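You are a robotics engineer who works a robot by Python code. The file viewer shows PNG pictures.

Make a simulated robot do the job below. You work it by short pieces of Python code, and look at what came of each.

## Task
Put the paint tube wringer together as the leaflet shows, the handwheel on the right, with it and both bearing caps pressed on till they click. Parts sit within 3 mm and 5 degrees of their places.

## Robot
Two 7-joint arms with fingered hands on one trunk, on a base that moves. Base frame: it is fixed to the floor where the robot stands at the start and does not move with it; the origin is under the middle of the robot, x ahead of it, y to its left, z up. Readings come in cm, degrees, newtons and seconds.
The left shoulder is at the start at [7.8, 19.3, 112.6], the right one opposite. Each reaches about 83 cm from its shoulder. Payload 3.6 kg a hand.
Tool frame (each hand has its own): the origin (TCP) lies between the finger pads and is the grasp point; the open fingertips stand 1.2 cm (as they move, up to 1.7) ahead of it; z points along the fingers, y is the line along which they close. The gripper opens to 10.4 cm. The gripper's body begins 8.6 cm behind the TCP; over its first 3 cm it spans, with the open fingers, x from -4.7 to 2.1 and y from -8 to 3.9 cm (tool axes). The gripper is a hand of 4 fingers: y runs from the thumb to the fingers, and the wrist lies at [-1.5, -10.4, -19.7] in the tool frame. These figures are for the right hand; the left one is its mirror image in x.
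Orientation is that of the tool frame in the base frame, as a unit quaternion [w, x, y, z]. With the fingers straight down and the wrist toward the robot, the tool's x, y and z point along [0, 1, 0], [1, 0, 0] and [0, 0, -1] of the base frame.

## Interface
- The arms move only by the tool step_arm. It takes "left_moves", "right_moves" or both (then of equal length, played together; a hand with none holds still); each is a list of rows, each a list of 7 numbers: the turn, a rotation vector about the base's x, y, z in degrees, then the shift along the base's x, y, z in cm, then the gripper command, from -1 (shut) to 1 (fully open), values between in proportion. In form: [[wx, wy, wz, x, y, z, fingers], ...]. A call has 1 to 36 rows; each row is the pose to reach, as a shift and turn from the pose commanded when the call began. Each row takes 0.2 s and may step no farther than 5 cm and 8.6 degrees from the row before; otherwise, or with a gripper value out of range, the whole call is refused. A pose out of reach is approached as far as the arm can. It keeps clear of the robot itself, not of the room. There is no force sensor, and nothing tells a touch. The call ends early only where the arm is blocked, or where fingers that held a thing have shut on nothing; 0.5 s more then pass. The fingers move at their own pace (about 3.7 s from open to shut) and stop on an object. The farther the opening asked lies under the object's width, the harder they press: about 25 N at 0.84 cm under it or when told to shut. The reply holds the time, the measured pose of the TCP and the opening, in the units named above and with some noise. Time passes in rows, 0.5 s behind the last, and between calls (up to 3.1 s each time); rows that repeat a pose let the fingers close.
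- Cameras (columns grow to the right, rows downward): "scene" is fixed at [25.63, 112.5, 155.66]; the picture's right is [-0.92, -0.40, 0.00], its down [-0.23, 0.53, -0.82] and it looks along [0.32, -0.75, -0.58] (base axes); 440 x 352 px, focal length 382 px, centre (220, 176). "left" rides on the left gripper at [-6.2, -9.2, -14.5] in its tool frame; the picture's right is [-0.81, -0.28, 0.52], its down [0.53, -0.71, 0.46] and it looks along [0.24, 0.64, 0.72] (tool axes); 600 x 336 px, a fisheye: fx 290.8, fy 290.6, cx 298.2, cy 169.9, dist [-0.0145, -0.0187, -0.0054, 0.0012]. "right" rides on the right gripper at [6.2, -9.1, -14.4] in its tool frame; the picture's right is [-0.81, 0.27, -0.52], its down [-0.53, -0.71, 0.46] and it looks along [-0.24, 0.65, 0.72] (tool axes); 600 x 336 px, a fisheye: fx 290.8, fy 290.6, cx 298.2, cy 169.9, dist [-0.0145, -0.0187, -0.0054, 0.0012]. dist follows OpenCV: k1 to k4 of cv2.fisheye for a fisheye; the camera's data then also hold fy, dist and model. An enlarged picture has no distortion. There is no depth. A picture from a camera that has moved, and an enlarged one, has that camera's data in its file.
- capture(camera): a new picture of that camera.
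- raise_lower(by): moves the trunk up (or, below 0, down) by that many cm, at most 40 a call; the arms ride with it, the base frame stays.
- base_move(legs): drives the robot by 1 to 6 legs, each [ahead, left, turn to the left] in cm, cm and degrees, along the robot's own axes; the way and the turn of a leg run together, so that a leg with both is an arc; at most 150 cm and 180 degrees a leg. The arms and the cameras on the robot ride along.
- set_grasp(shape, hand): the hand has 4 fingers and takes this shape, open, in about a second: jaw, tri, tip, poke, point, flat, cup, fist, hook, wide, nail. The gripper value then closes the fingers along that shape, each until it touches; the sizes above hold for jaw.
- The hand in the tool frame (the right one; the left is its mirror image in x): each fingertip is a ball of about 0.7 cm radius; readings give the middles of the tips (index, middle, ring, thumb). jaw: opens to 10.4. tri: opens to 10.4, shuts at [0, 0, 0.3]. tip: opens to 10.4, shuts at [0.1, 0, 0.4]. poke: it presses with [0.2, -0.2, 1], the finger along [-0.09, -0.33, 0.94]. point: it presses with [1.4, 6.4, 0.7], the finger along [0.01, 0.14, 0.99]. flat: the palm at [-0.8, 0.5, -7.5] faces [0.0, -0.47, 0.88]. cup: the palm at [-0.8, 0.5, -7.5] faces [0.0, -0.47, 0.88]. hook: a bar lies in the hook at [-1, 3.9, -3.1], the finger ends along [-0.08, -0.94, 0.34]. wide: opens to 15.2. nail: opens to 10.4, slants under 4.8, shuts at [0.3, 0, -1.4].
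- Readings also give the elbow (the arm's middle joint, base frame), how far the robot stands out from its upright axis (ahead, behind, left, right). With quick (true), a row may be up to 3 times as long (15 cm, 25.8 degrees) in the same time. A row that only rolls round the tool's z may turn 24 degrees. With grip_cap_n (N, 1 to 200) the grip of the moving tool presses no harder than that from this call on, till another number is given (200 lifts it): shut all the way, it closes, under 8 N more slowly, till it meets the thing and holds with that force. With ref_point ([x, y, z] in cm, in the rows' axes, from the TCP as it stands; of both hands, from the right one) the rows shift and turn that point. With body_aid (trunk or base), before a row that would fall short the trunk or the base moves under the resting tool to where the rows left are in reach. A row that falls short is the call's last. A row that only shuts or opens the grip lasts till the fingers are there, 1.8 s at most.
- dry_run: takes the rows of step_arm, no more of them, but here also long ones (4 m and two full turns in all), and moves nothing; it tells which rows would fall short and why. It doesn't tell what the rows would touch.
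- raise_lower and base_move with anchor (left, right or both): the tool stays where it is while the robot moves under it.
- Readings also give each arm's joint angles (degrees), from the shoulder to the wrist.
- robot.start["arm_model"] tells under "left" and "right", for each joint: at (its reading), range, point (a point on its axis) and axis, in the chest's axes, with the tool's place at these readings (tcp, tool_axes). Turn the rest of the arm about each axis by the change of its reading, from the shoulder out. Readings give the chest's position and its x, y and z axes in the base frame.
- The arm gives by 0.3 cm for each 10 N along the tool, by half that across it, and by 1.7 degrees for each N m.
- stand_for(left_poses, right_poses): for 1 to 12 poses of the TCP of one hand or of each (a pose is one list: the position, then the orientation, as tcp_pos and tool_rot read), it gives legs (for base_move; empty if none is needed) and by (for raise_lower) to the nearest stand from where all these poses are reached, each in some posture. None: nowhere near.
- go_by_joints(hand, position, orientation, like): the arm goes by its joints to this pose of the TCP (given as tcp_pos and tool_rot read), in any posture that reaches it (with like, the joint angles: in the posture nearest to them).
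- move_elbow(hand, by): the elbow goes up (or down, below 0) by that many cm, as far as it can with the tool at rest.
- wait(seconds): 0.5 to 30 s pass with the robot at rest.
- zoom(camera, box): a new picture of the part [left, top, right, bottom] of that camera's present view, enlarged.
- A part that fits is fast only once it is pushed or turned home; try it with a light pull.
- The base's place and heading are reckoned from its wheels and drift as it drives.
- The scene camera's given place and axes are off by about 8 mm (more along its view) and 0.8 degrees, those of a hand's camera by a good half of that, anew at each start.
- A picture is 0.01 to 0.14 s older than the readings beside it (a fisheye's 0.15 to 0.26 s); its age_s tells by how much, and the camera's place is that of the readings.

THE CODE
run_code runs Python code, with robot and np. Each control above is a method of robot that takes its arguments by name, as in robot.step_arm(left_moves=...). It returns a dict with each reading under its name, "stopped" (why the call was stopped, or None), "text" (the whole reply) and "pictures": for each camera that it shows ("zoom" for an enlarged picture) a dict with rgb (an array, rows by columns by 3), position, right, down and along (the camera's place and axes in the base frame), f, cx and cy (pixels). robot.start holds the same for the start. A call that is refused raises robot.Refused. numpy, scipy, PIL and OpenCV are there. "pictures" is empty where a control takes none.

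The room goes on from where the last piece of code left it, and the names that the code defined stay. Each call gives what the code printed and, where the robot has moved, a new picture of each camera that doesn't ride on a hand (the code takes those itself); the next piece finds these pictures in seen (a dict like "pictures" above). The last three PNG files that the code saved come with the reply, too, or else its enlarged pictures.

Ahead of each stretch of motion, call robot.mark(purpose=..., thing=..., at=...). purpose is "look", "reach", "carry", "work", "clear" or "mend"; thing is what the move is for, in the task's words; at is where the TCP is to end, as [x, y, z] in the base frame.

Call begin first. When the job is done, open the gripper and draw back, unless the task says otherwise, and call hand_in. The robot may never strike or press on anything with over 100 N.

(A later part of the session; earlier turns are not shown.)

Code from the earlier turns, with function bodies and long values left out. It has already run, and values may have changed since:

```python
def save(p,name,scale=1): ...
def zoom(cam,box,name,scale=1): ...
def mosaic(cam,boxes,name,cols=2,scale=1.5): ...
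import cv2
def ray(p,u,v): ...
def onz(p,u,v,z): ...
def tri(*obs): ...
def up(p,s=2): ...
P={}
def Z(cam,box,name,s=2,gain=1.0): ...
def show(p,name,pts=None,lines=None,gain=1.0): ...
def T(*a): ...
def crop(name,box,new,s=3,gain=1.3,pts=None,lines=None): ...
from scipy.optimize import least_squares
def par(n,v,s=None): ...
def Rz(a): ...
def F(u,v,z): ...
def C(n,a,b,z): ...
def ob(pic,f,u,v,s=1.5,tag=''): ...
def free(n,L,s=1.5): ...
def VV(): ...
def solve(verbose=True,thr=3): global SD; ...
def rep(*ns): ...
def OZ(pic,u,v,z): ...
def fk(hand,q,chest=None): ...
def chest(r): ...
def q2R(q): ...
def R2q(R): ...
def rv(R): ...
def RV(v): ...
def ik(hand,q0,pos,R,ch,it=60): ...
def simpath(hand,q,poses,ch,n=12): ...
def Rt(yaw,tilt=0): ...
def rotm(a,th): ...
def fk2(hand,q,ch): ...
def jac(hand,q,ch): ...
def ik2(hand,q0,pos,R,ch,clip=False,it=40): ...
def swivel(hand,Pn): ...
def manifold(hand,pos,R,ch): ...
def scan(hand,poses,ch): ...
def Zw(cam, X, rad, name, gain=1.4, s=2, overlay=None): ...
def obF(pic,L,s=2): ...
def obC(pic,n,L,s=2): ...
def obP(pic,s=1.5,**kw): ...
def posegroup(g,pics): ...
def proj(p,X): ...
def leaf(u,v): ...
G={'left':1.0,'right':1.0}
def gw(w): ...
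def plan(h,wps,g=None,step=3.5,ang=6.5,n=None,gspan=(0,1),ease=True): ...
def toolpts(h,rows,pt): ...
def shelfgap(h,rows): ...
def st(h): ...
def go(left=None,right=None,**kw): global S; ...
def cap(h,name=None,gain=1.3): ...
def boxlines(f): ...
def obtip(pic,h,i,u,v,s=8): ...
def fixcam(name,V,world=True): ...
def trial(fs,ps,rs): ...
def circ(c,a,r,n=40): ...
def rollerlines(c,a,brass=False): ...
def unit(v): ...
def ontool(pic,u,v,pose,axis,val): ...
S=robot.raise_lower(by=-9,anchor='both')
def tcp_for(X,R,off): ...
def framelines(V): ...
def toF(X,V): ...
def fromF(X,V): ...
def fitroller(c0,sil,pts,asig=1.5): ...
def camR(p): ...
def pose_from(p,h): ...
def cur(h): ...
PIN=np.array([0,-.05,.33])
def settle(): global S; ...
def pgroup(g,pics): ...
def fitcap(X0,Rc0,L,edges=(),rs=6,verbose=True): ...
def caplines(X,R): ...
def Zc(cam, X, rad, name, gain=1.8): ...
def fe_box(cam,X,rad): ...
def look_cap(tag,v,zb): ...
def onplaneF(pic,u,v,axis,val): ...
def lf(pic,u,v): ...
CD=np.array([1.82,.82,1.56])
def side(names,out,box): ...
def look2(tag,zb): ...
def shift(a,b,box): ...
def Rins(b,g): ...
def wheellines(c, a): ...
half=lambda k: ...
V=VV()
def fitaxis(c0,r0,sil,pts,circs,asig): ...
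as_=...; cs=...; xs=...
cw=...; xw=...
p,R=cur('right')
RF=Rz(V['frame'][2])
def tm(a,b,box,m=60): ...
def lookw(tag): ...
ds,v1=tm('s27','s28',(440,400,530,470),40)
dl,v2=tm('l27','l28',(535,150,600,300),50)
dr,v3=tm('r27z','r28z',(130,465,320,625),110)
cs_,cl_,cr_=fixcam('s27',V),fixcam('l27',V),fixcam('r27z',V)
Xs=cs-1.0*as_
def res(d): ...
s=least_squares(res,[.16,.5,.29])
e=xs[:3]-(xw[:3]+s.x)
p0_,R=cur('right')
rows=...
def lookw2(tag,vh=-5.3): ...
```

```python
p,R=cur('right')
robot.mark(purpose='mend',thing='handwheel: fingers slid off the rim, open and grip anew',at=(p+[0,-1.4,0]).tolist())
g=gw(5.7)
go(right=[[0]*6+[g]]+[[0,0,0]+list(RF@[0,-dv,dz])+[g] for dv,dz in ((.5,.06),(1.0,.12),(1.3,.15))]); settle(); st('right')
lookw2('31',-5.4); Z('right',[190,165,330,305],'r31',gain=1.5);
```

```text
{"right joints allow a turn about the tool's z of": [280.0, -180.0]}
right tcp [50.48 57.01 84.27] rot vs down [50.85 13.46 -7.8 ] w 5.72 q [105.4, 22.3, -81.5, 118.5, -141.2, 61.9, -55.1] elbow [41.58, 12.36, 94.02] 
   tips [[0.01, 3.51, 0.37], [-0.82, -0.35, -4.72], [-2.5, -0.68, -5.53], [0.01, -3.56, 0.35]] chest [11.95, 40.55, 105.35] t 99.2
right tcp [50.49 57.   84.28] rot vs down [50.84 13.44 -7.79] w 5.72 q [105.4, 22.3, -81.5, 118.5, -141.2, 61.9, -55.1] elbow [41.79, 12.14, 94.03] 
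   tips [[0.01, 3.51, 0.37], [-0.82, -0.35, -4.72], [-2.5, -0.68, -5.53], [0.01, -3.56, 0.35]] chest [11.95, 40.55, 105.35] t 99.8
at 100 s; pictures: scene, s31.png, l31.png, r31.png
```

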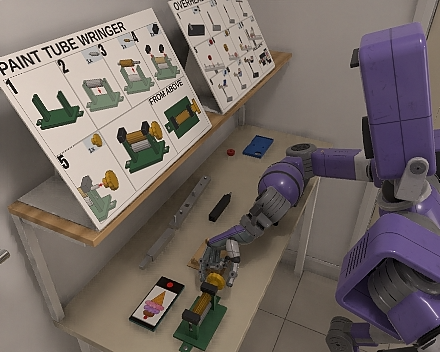

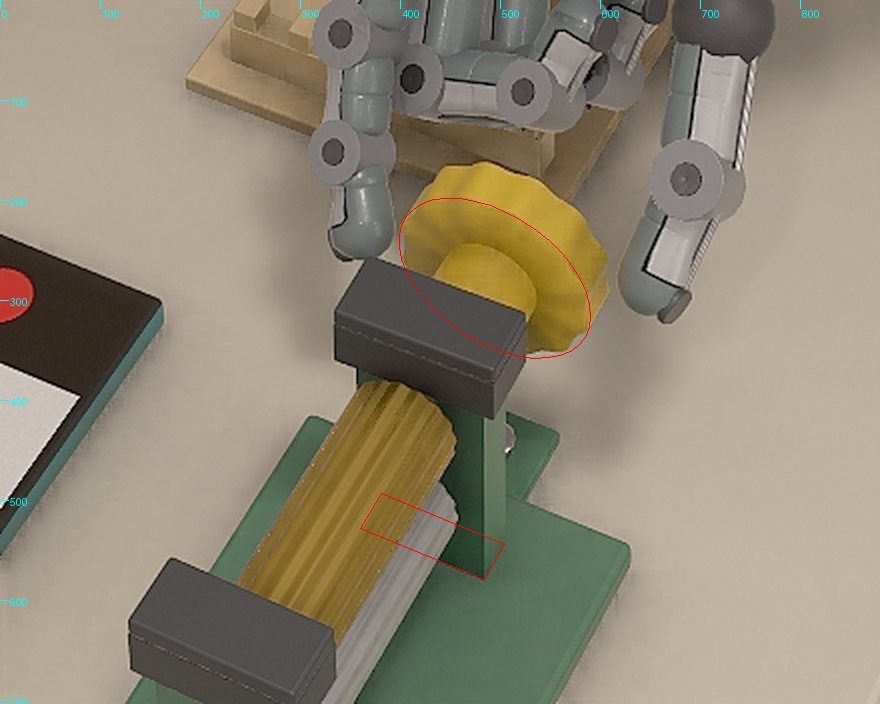

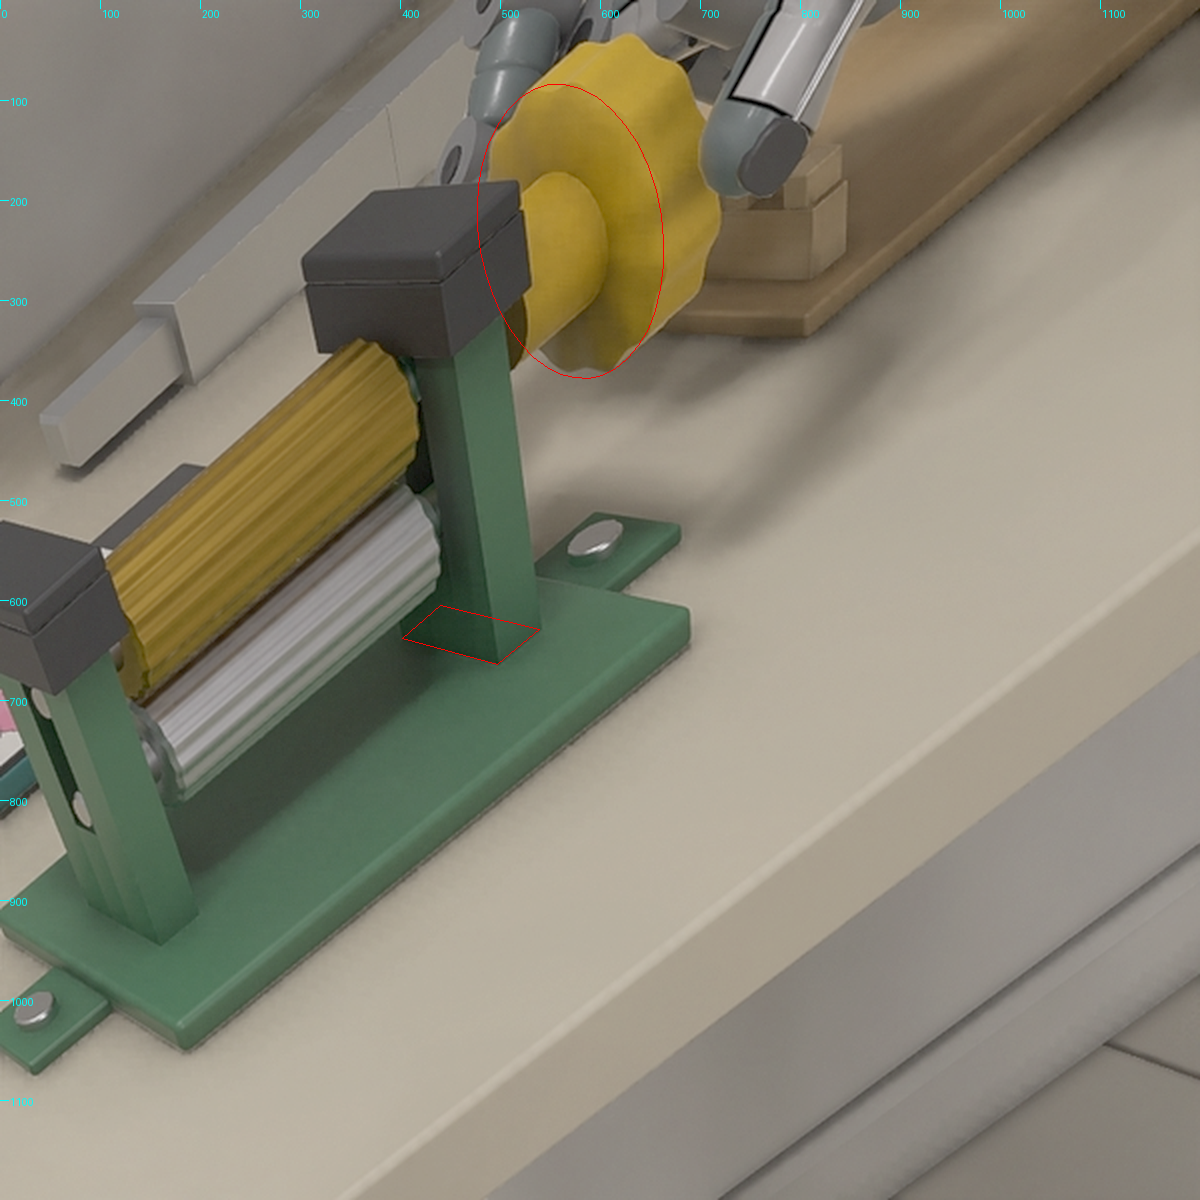

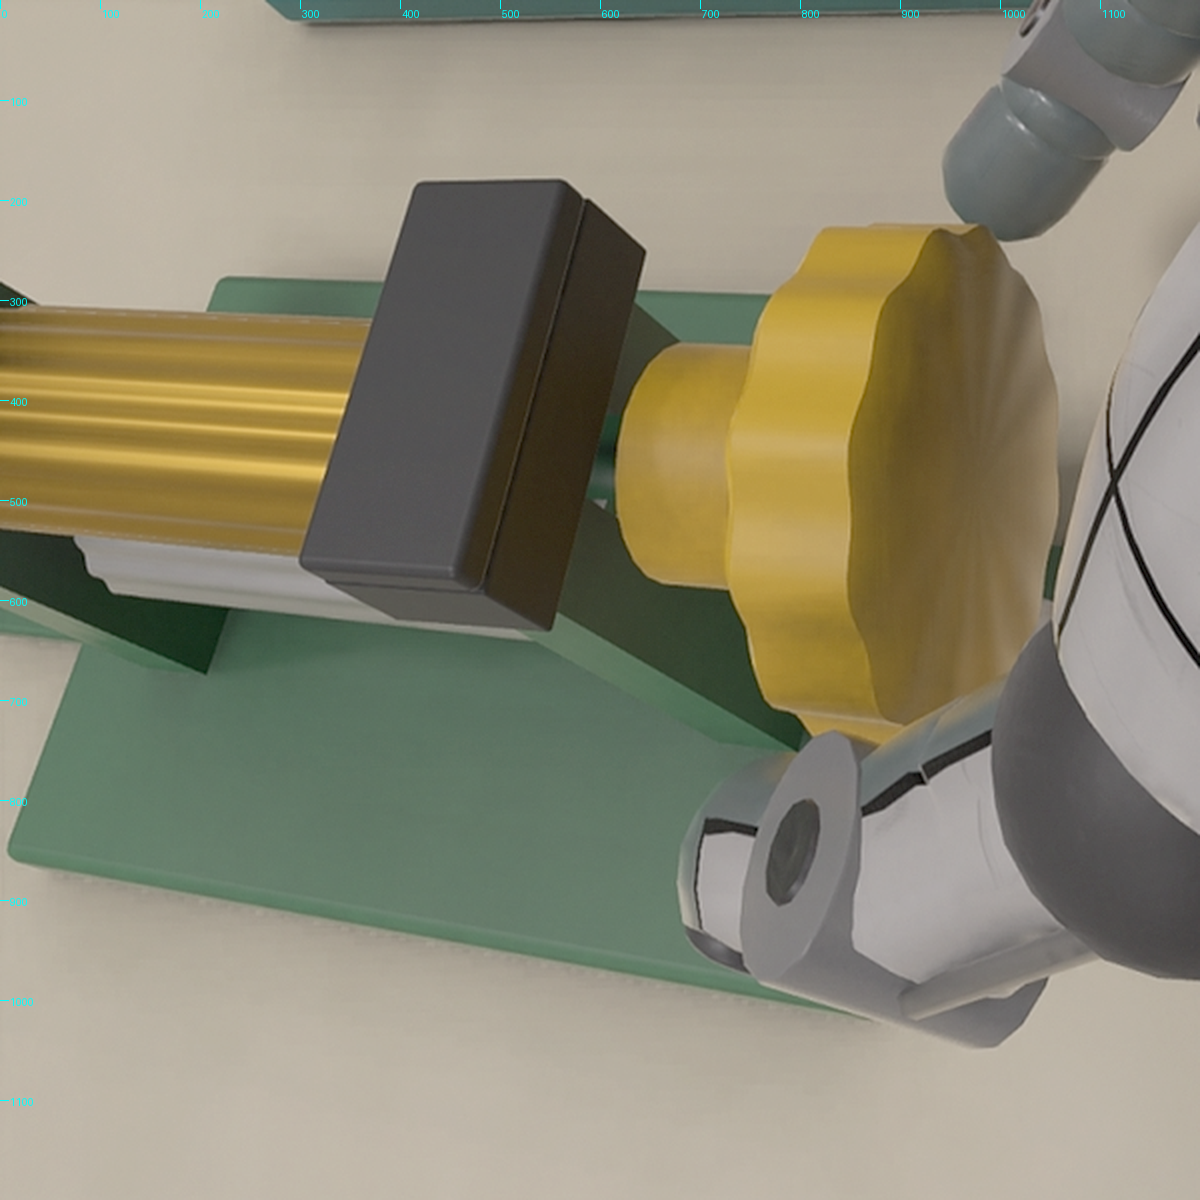

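```python
look_cap('32',4.2,6.65)
show(fixcam('s20b',V),'s20b',pts=[fromF([a*CD[0],4.2+b*CD[1],6.65+z*CD[2]],V) for a in (1,-1) for b in (1,-1) for z in (0,1)],gain=1.8)
side(['s20b','s32'],'cmp',(240,260,640,700))
```

```text
at 100 s; pictures: l32.png, s20b.png, cmp.png
```

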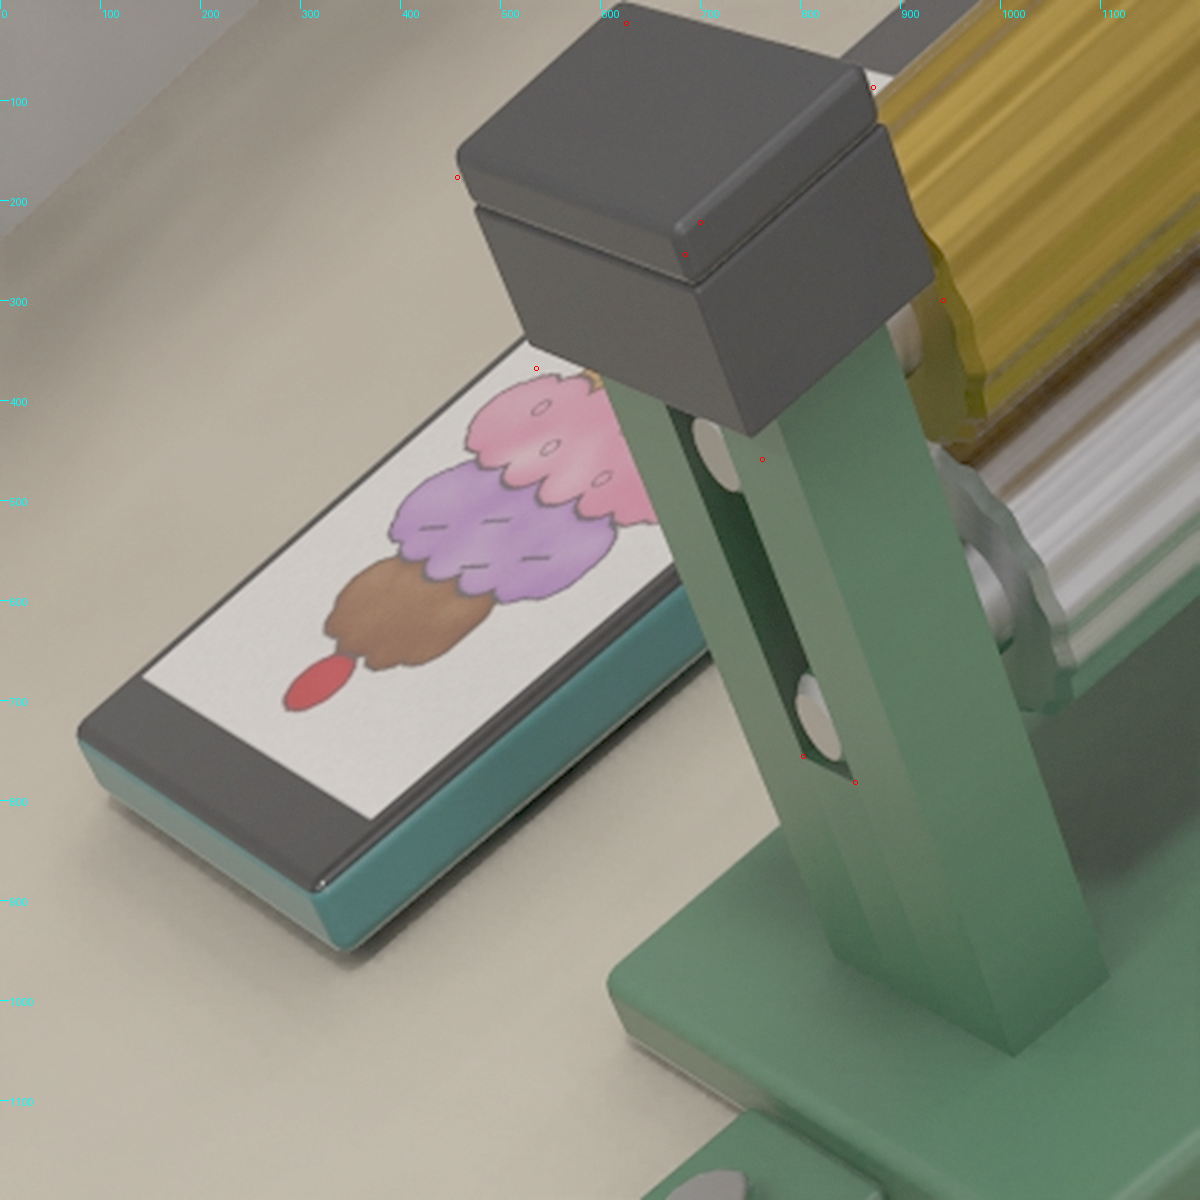

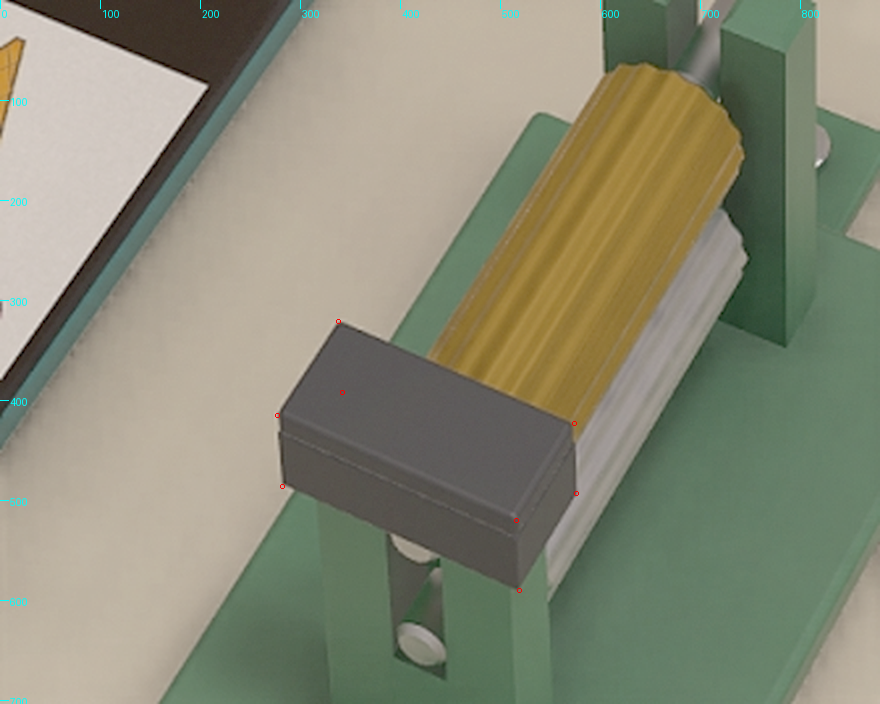

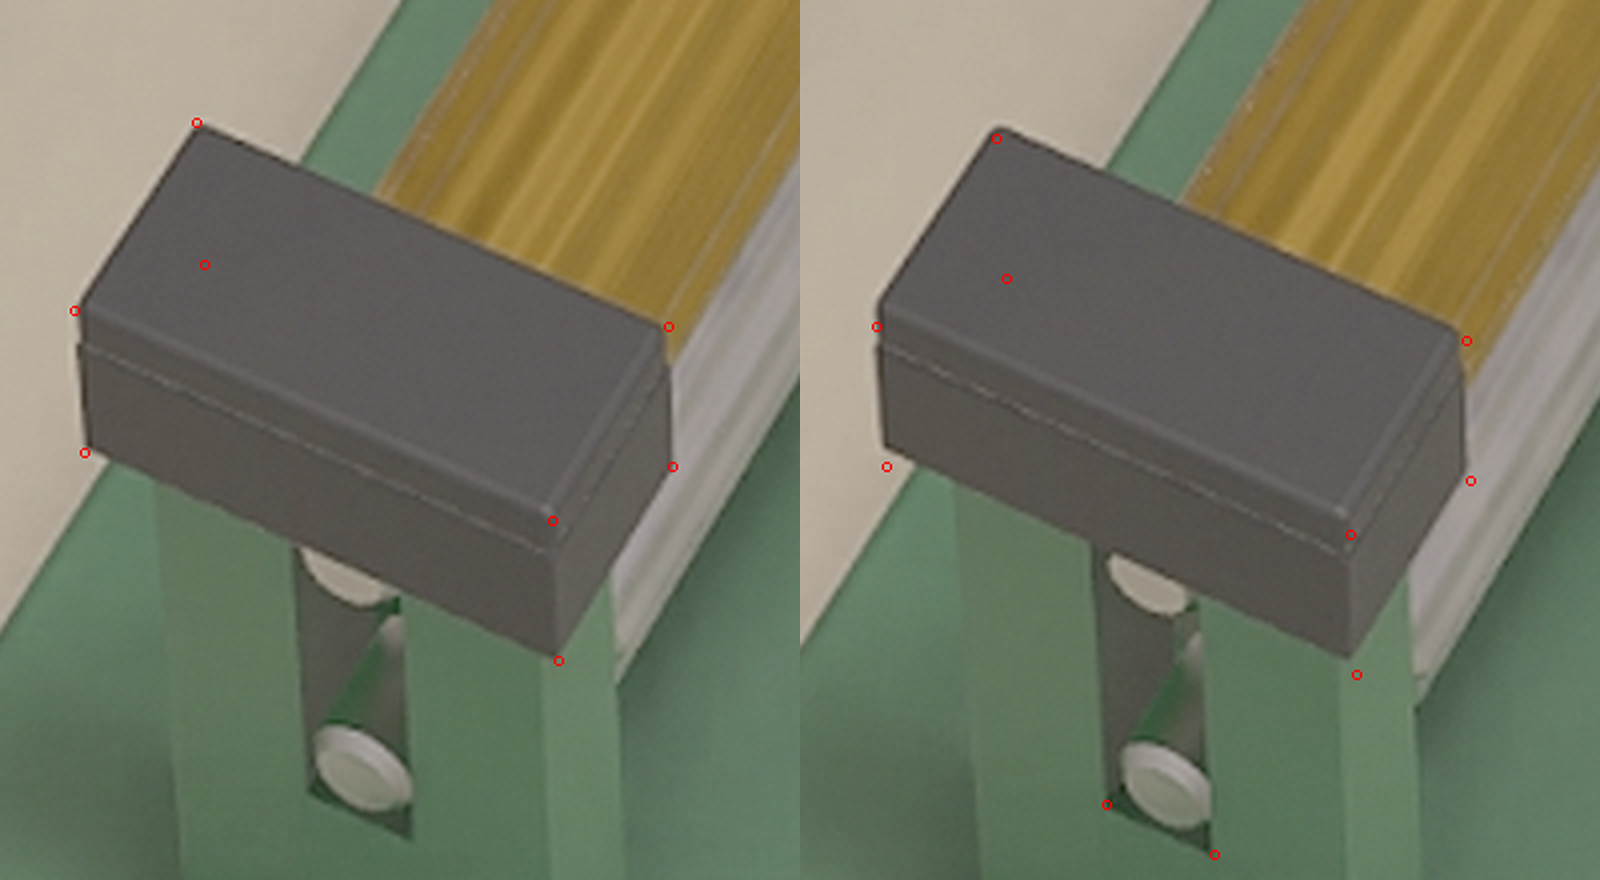

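```python
Z('right',[130,130,340,330],'r32',gain=1.6); Z('scene',[197,266,227,290],'s32w',gain=1.6); Z('left',[360,0,500,12],'l32w',gain=1.7); crop('l32w',[180,0,780,500],'l32z',s=2,gain=1.7)
import os; os.remove('l32w.png')
```

```text
at 100 s; pictures: r32.png, s32w.png, l32z.png
```

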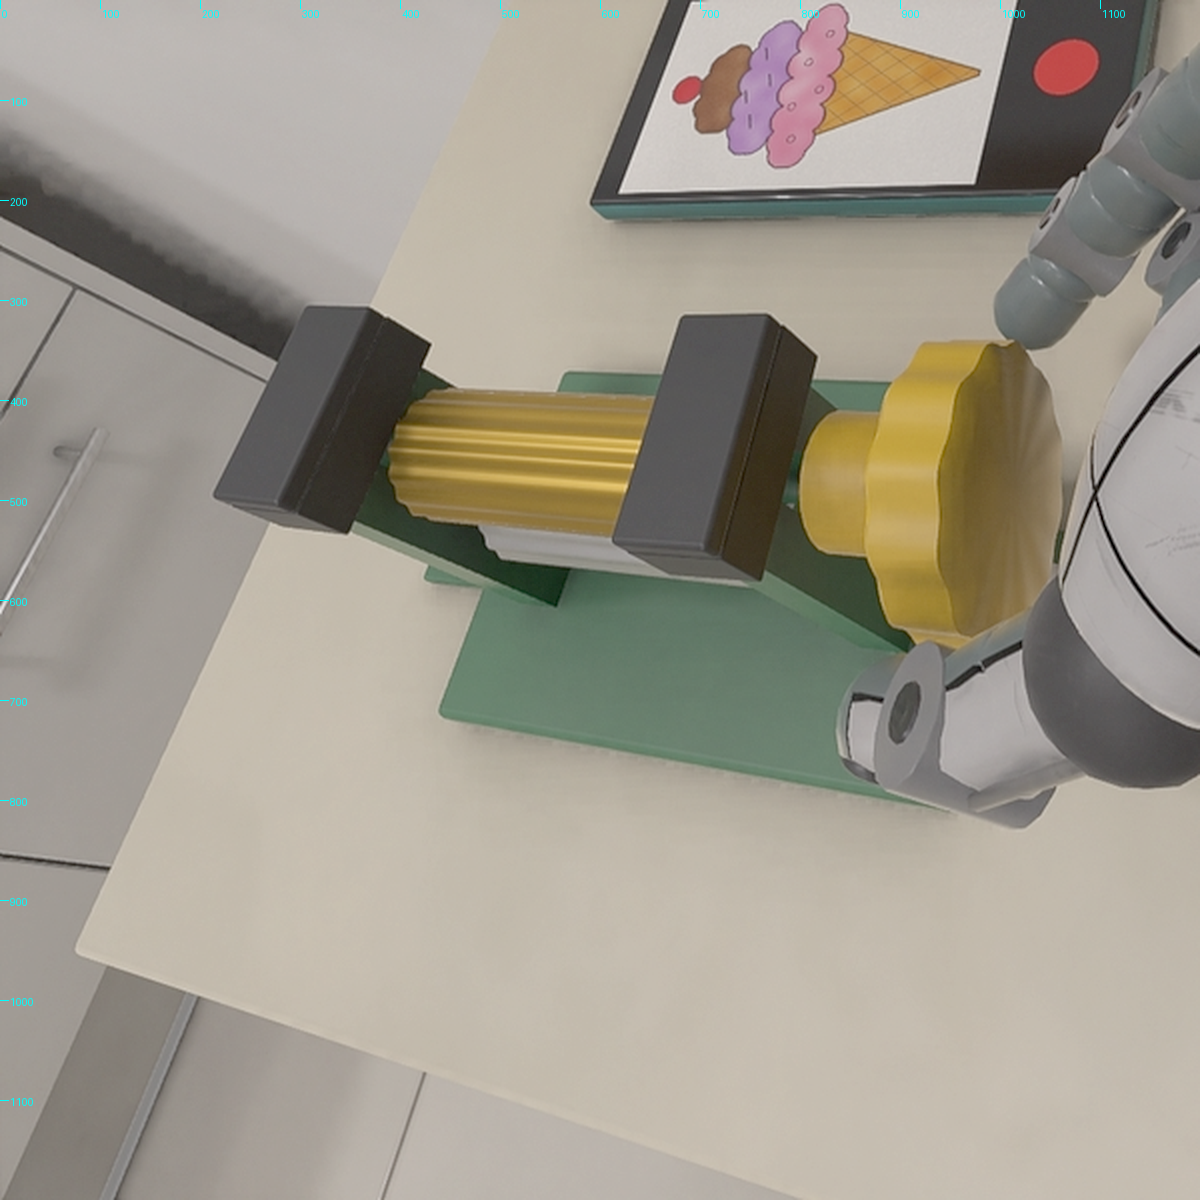

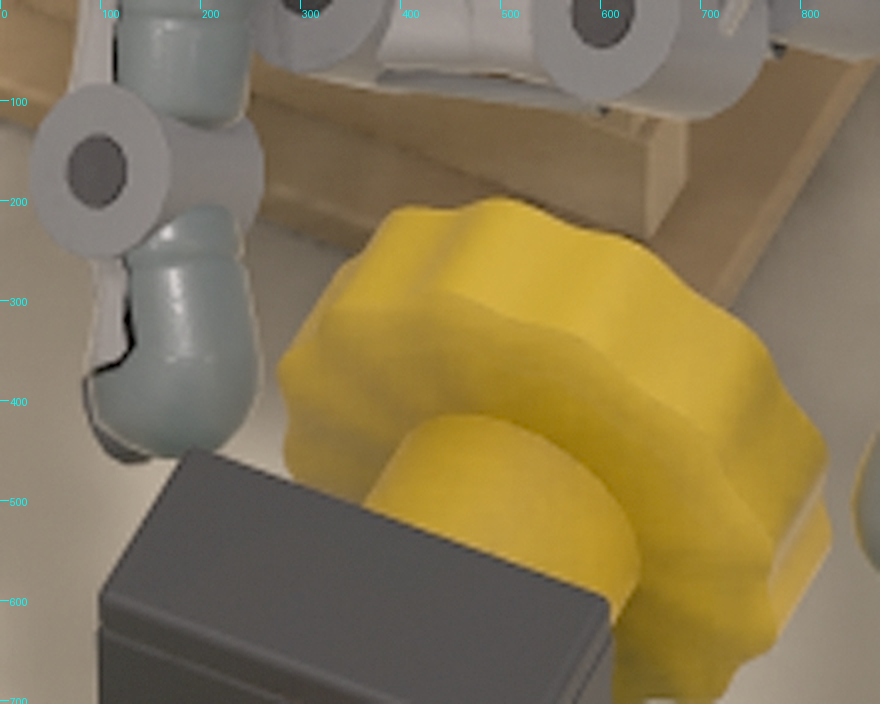

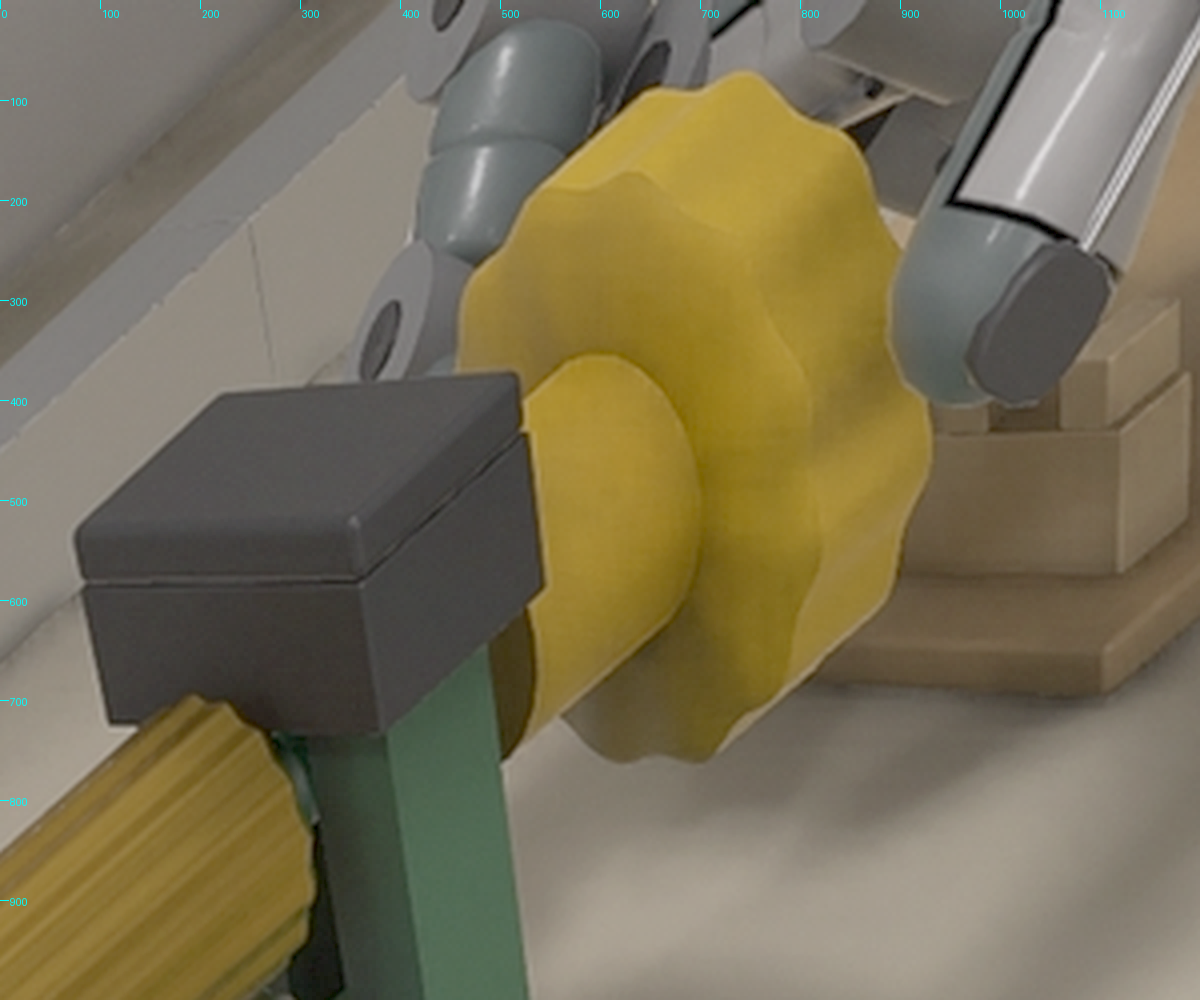

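```python
pgroup('pr32',['r32','r31'])
obF('r32',[((-2,1,0),557,606)],2); obF('r31',[((-2,1,0),207,674),((-2,-2,0),800,752)],3)
obP('r32',2,scr_corner=(975,184),scr4=(619,192),cone=(980,73),reddot=(1066,67),cR1=(761,582)); obP('r31',2,cR1=(552,632))
V0=V; solve(); V=VV(); rep('pr32'); RF=Rz(V['frame'][2])
P['l32w'].update({k:P['l27'][k] for k in ('position','right','down','along','pose')}); d,v=tm('l27','l32w',(300,520,620,700),20); print(d,v); P['l32w']['cx']+=d[0]; P['l32w']['cy']+=d[1]
crop('l32w',[180,0,780,500],'l32z',s=2,gain=1.7)
print('right cap shift in left view',tm('l27','l32w',(215,185,440,340),20)[0]-d)
cw,aw,xw=fitaxis([0,-5.5,5.97],1.1,[('r31',680,342),('r31',749,345),('r31',665,584),('r31',728,590),('s32w',366,505),('s32w',408,440),('s32w',612,620),('s32w',635,580),('l32z',525,400),('l32z',570,364),('l32z',520,745),('l32z',665,625)],
 [],[('r31',615,470,0),('r31',626,403,0),('r31',622,530,0),('l32z',535,680,0),('l32z',527,612,0),('l32z',700,520,1.66),('l32z',605,354,1.66),('s32w',470,414,1.66),('s32w',570,455,1.66)],2)
print('brass left end',onplaneF('l32',720,454,0,0),'grey',onplaneF('l32',818,720,0,0))
for k in ('r31','l32z'): show(fixcam(k,V),'o_'+k,lines=wheellines(cw,aw)+rollerlines(fromF([0,-.13,5.97],V),RF[:,1])[3:4],gain=1.5)
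show(fixcam('s32',V),'o_s32',lines=[circ(fromF([0,4.67-.13,5.97],V),RF[:,1],.32),circ(fromF([0,4.67,3.62],V),RF[:,1],.32)],gain=1.7)
```

```text
rms 0.49990140501954633
pr32 [ 0.1  -0.05 -0.01 -0.02  0.06  0.01] +- [0.06 0.07 0.07 0.1  0.1  0.09]
[ 1.54 -1.  ] 0.94
right cap shift in left view [-0.89 -0.15]
[ 0.02 -5.44  6.   -0.02 -1.03  1.09] +- [0.01 0.01 0.02 0.49 0.74 0.  ] 
 res [ 1.   1.3  1.2  0.9 -1.5 -1.7 -0.9 -1.5  0.9 -0.3 -0.2  0.8 -0.3  0.8 -1.   0.3 -0.5  0.1  0.6 -0.1 -0.4 -0.4 -0.  -0.5  0.   0.1  0.1]
brass left end [0.   4.59 5.98] grey [-0.    4.63  3.64]
at 100 s; pictures: o_r31.png, o_l32z.png, o_s32.png
```

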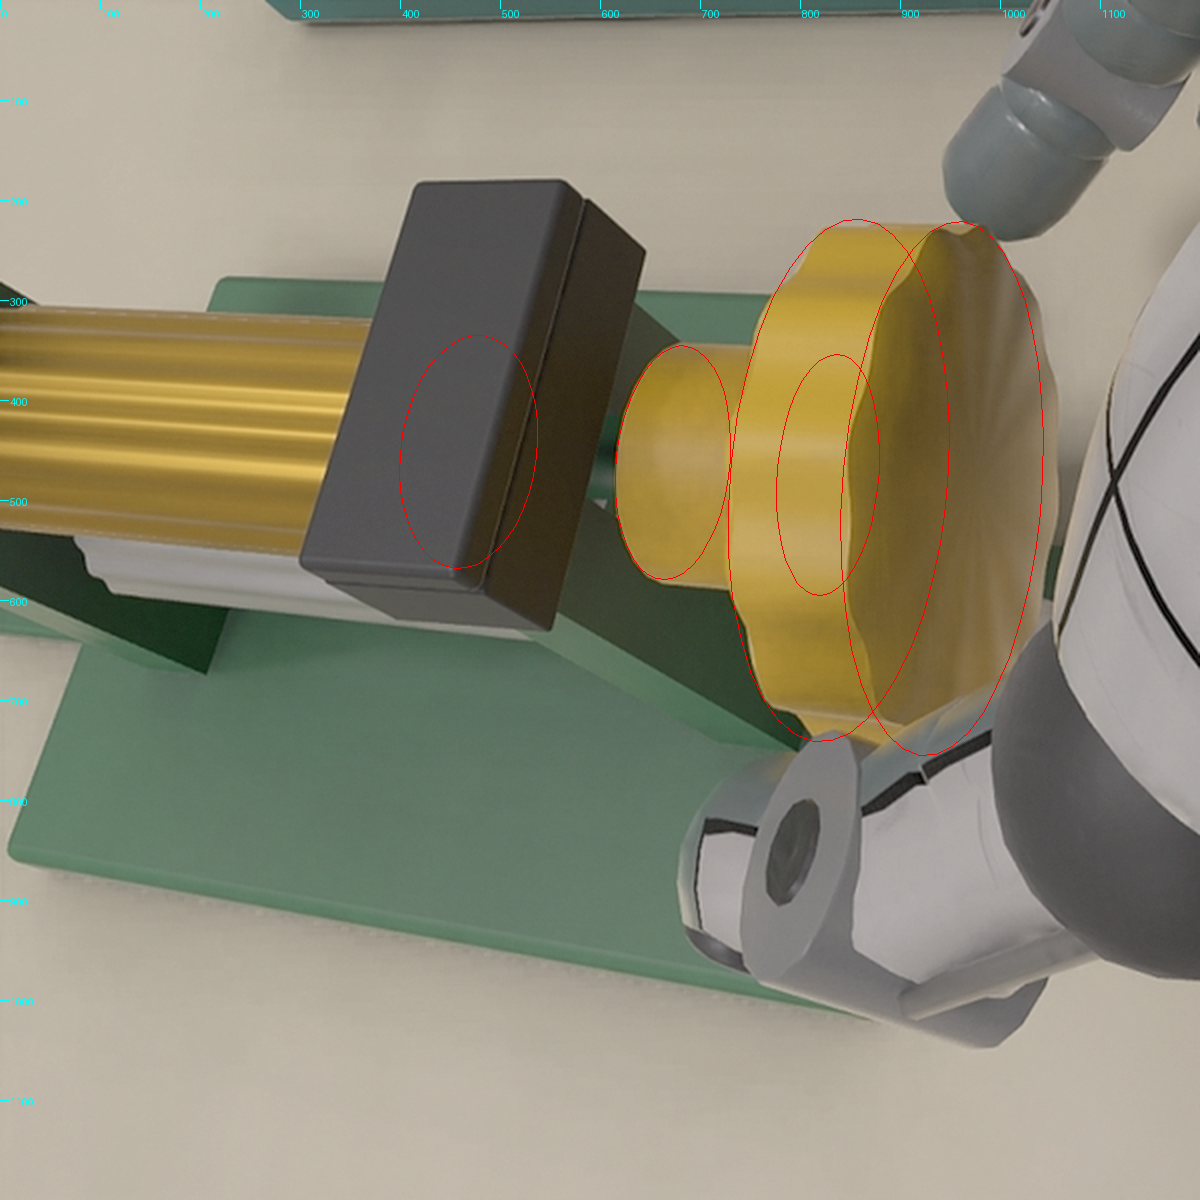

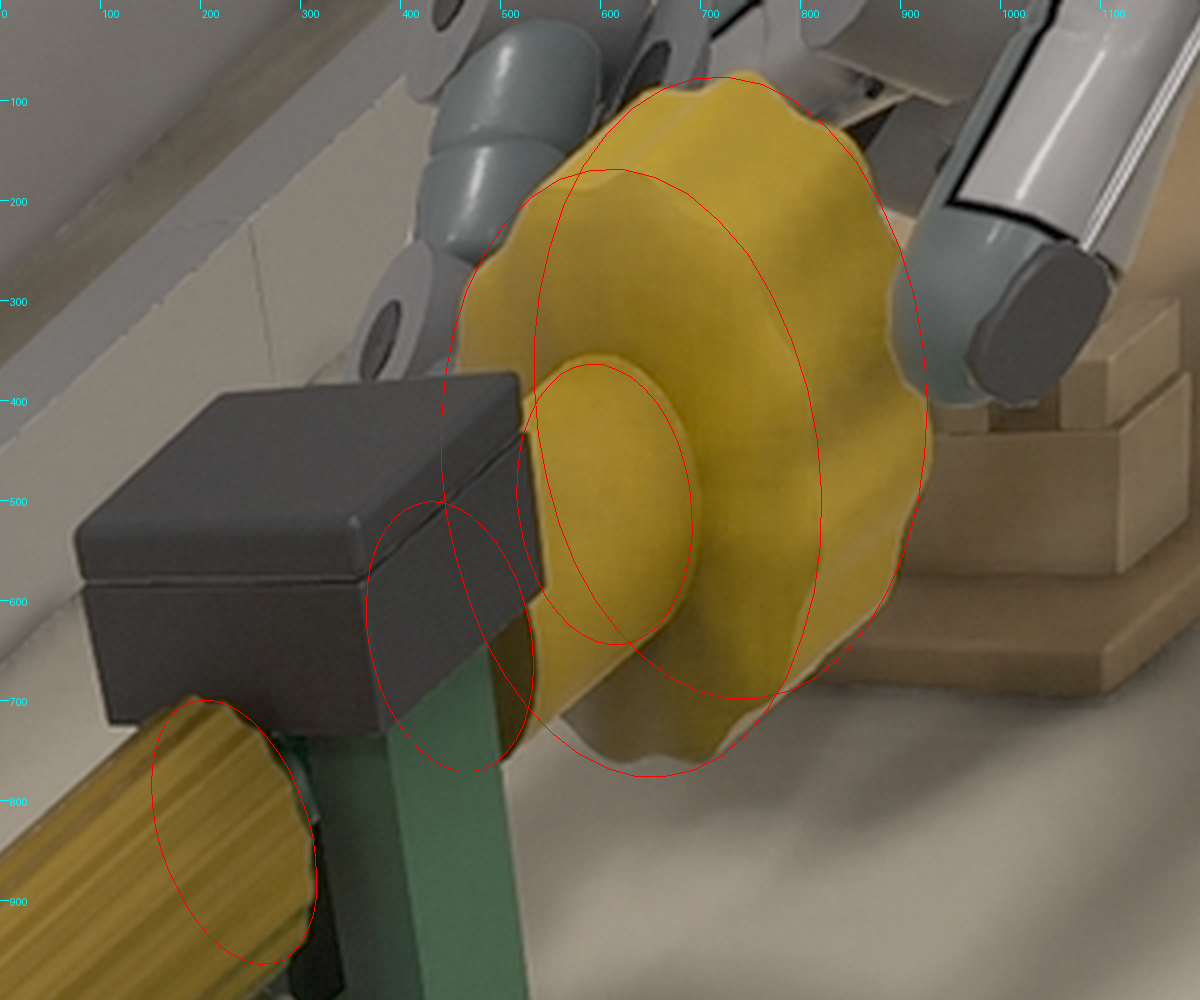

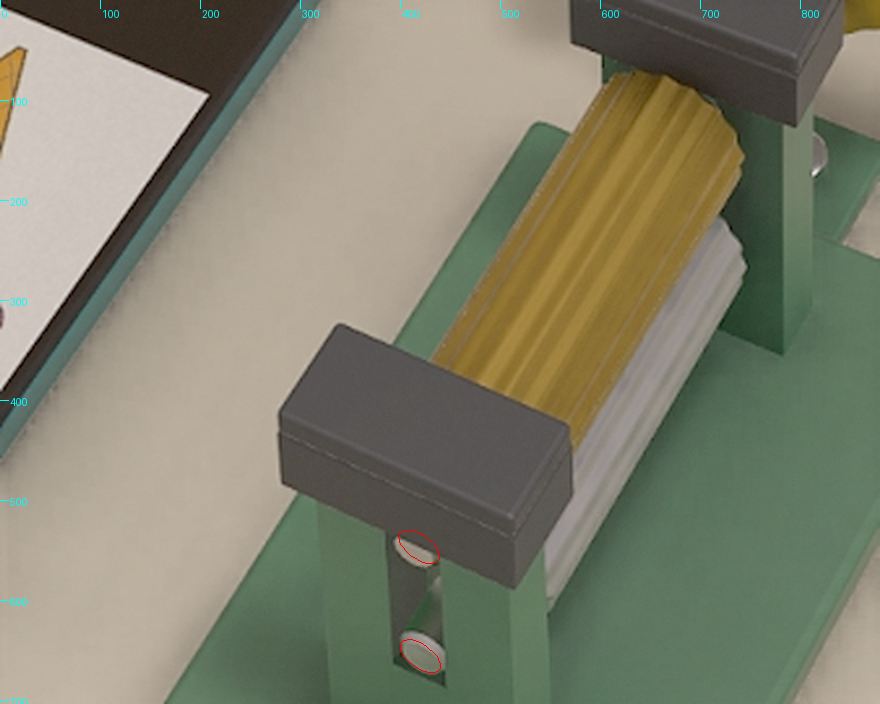

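```python
p,R=cur('right')
robot.mark(purpose='work',thing='handwheel: light pull to check it',at=(p+[0,-.4,0]).tolist())
go(right=[[0,0,0,.03,.15,.05,-1]]*2,grip_cap_n=2.5)
if S['right_gripper_width']>4.55: go(right=[[0]*6+[-1]])
Z('scene',[180,258,240,322],'s33',gain=1.6); p0_=cur('right')[0]
go(right=[[0,0,0]+list(RF@[0,-dv,0])+[-1] for dv in (.1,.25,.4)]); settle(); print(cur('right')[0]-p0_)
Z('scene',[180,258,240,322],'s34',gain=1.6); Z('right',[190,165,330,305],'r34',gain=1.5)
print('wheel',tm('s33','s34',(430,155,570,260),20),tm('s31','s34',(430,155,570,260),20),'hand',tm('s33','s34',(320,10,400,180),20),'capR',tm('s31','s34',(330,300,520,420),10))
```

```text
{"right joints allow a turn about the tool's z of": [280.0, -180.0]}
right tcp [50.61 57.06 84.44] rot vs down [50.89 13.43 -7.77] w 4.3 q [105.6, 22.0, -81.4, 118.2, -141.0, 62.0, -55.2] elbow [42.07, 12.42, 93.88] 
   tips [[-0.01, 2.7, 0.42], [-0.82, -0.35, -4.72], [-2.5, -0.68, -5.53], [-0.01, -3.0, 0.37]] chest [12.0, 40.48, 105.22] t 100.6
{"right joints allow a turn about the tool's z of": [280.0, -180.0]}
right tcp [50.56 56.82 84.43] rot vs down [50.87 13.33 -7.65] w 4.17 q [106.0, 22.7, -82.2, 118.6, -141.1, 61.3, -54.7] elbow [41.97, 12.19, 94.54] 
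   tips [[-0.01, 2.7, 0.42], [-0.83, -0.28, -5.21], [-2.45, -0.61, -6.0], [0.11, -2.92, 0.27]] chest [12.0, 40.54, 105.35] t 101.6
[-0.04 -0.25  0.  ]
wheel (array([ 0.47, -0.86], dtype=float32), 0.98) (array([ 2.46, -0.13], dtype=float32), 0.99) hand (array([ 6.1 , -7.62], dtype=float32), 0.94) capR (array([0.28, 0.11], dtype=float32), 0.98)
at 102 s; pictures: scene, s33.png, s34.png, r34.png
```

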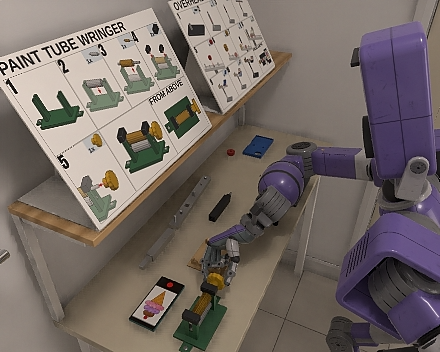

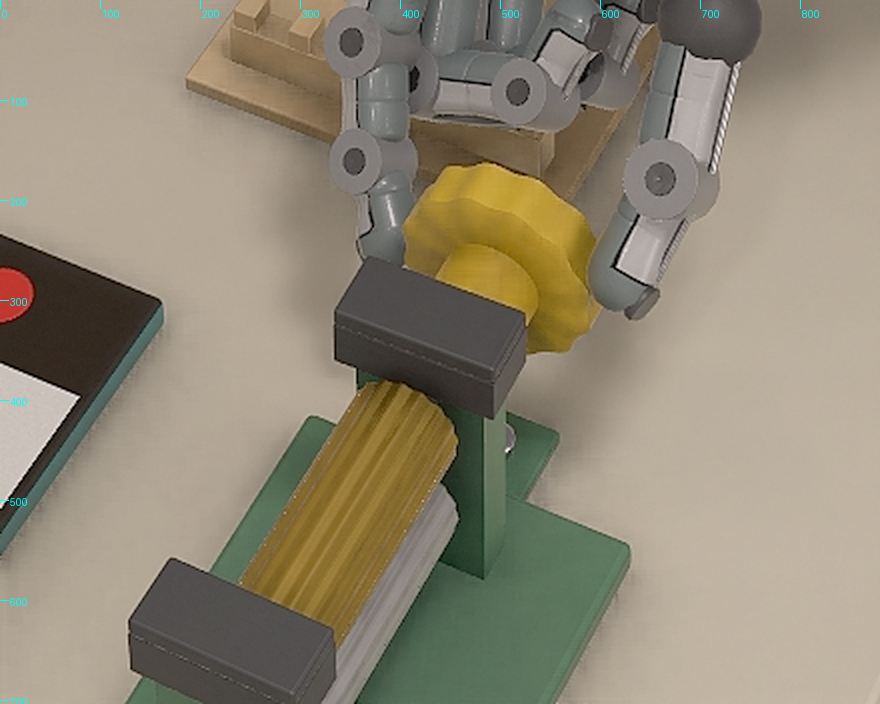

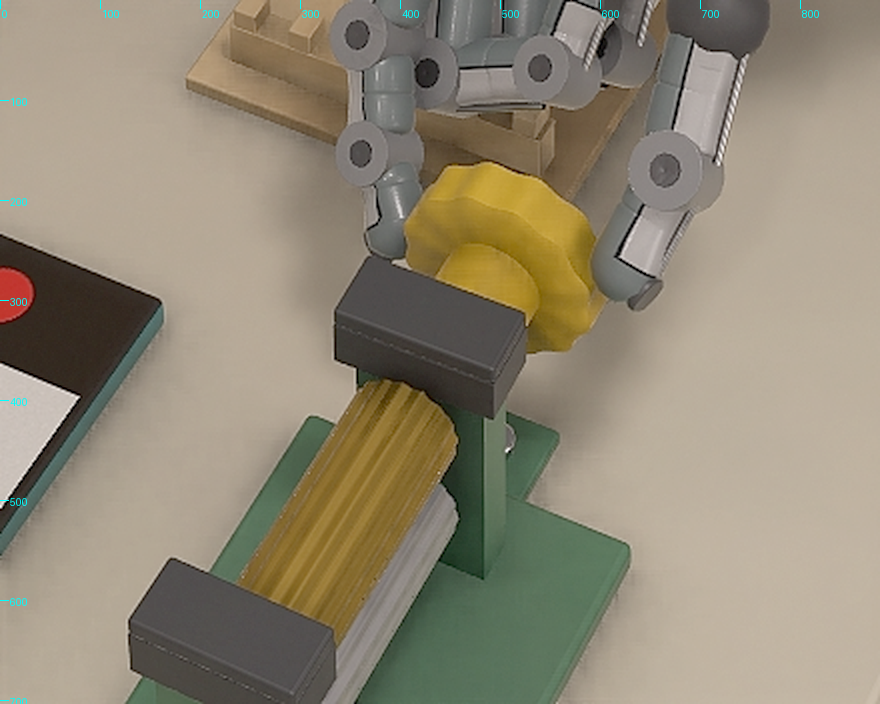

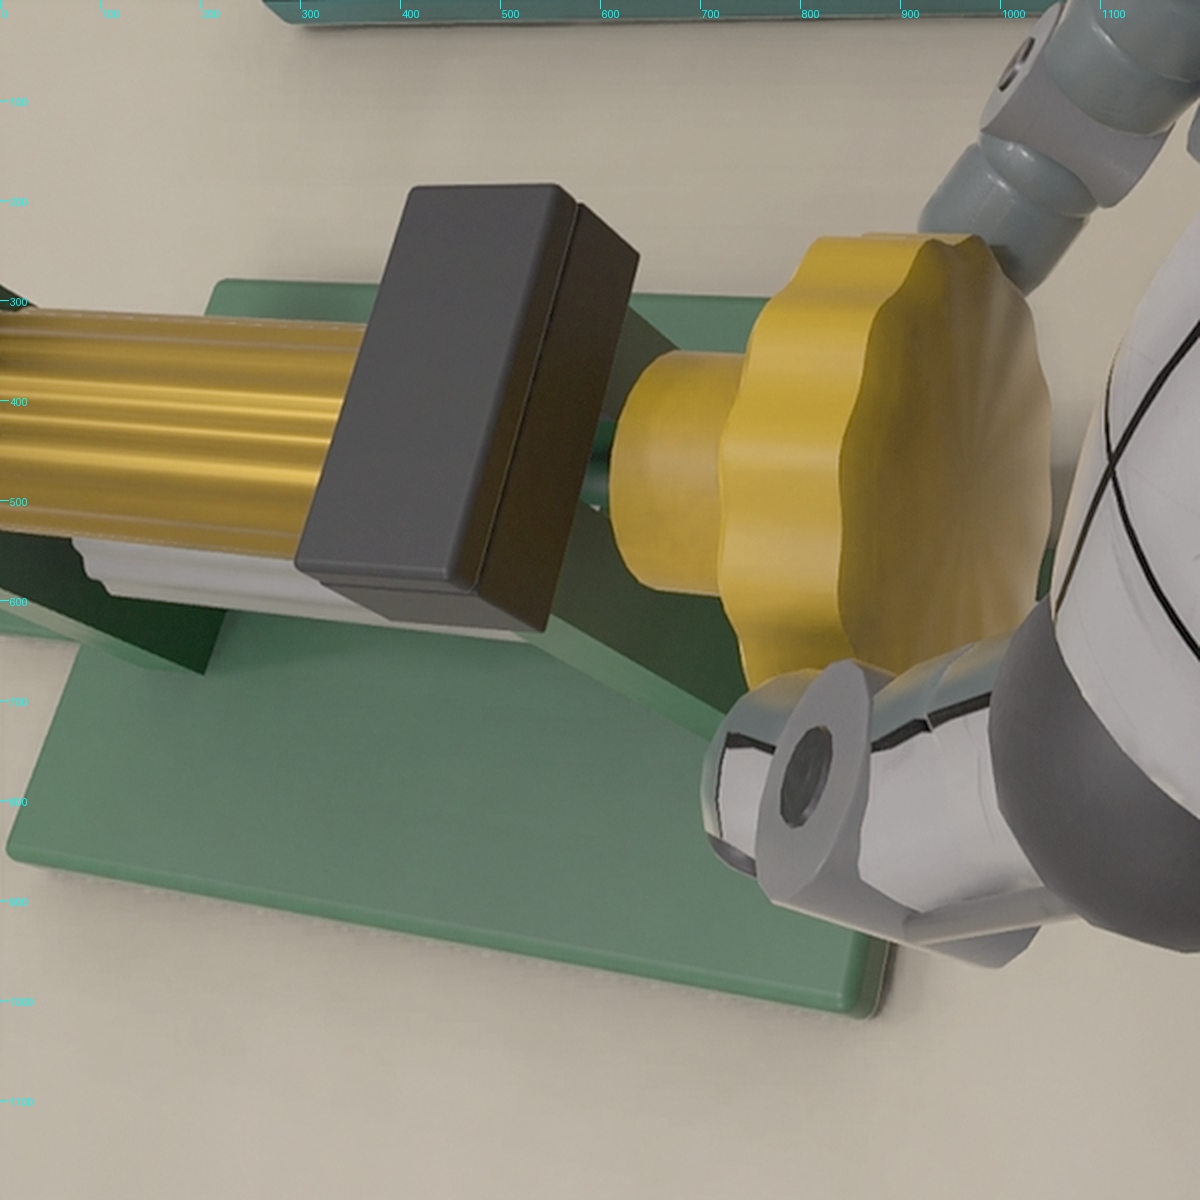

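```python
import inspect
print(PIN, G)
print(cur('right'))
print(S['text'])
```

```text
[ 0.   -0.05  0.33] {'left': -0.23076923076923084, 'right': -1}
(array([50.56, 56.81, 84.44]), array([[ 0.21,  0.97, -0.15],
       [ 0.62, -0.02,  0.78],
       [ 0.75, -0.26, -0.61]]))
clock: 102.1
left_tcp_pos: [30.91, 86.92, 85.01]
left_tool_rot: [-0.001, 0.753, 0.658, 0.002]
left_gripper_width: 3.97
left_shape: tri
left_fingertips: [[-0.97, 2.7, 0.34], [0.78, 2.71, 0.37], [2.48, -0.67, -5.56], [-0.01, -2.82, 0.28]]
left_joint angles: [-35.5, 42.4, 86.3, 129.7, 95.0, -70.0, -16.5]
left_elbow: [-6.14, 83.0, 96.85]
right_tcp_pos: [50.55, 56.74, 84.34]
right_tool_rot: [-0.382, 0.677, 0.587, 0.224]
right_gripper_width: 4.16
right_shape: tip
right_fingertips: [[-0.01, 2.7, 0.42], [-0.83, -0.28, -5.21], [-2.45, -0.61, -6.0], [0.11, -2.92, 0.27]]
right_joint angles: [106.0, 22.7, -82.2, 118.6, -141.1, 61.3, -54.7]
right_elbow: [42.03, 12.11, 94.38]
trunk travel left (down, up): [-26.9, 26.7]
robot x, y, heading: [4.51, 40.31, 0.2]
stands out: [51.8, 28.9, 55.3, 34.5]
chest position: [12.01, 40.53, 105.34]
chest axes: [[0.8114, 0.0008, -0.5845], [-0.0012, 1.0, -0.0002], [0.5845, 0.0009, 0.8114]]
at 102 s; pictures: none, as the robot has not moved
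```

```python
V=VV()
look_cap('m0',4.2,6.65)
Z('scene',[170,248,250,332],'ov0',gain=1.5)
p,R=cur('right')
Rc=Rt(-1.65,-25)
pc=tcp_for(fromF([0,4.2,6.83+1.05],V),Rc,PIN)
print(pc, CD, rv(Rc@R.T))
```

```text
[50.76 69.24 86.2 ] [1.82 0.82 1.56] [-26.23 -13.94   2.82]
at 102 s; pictures: sm0.png, lm0.png, ov0.png
```

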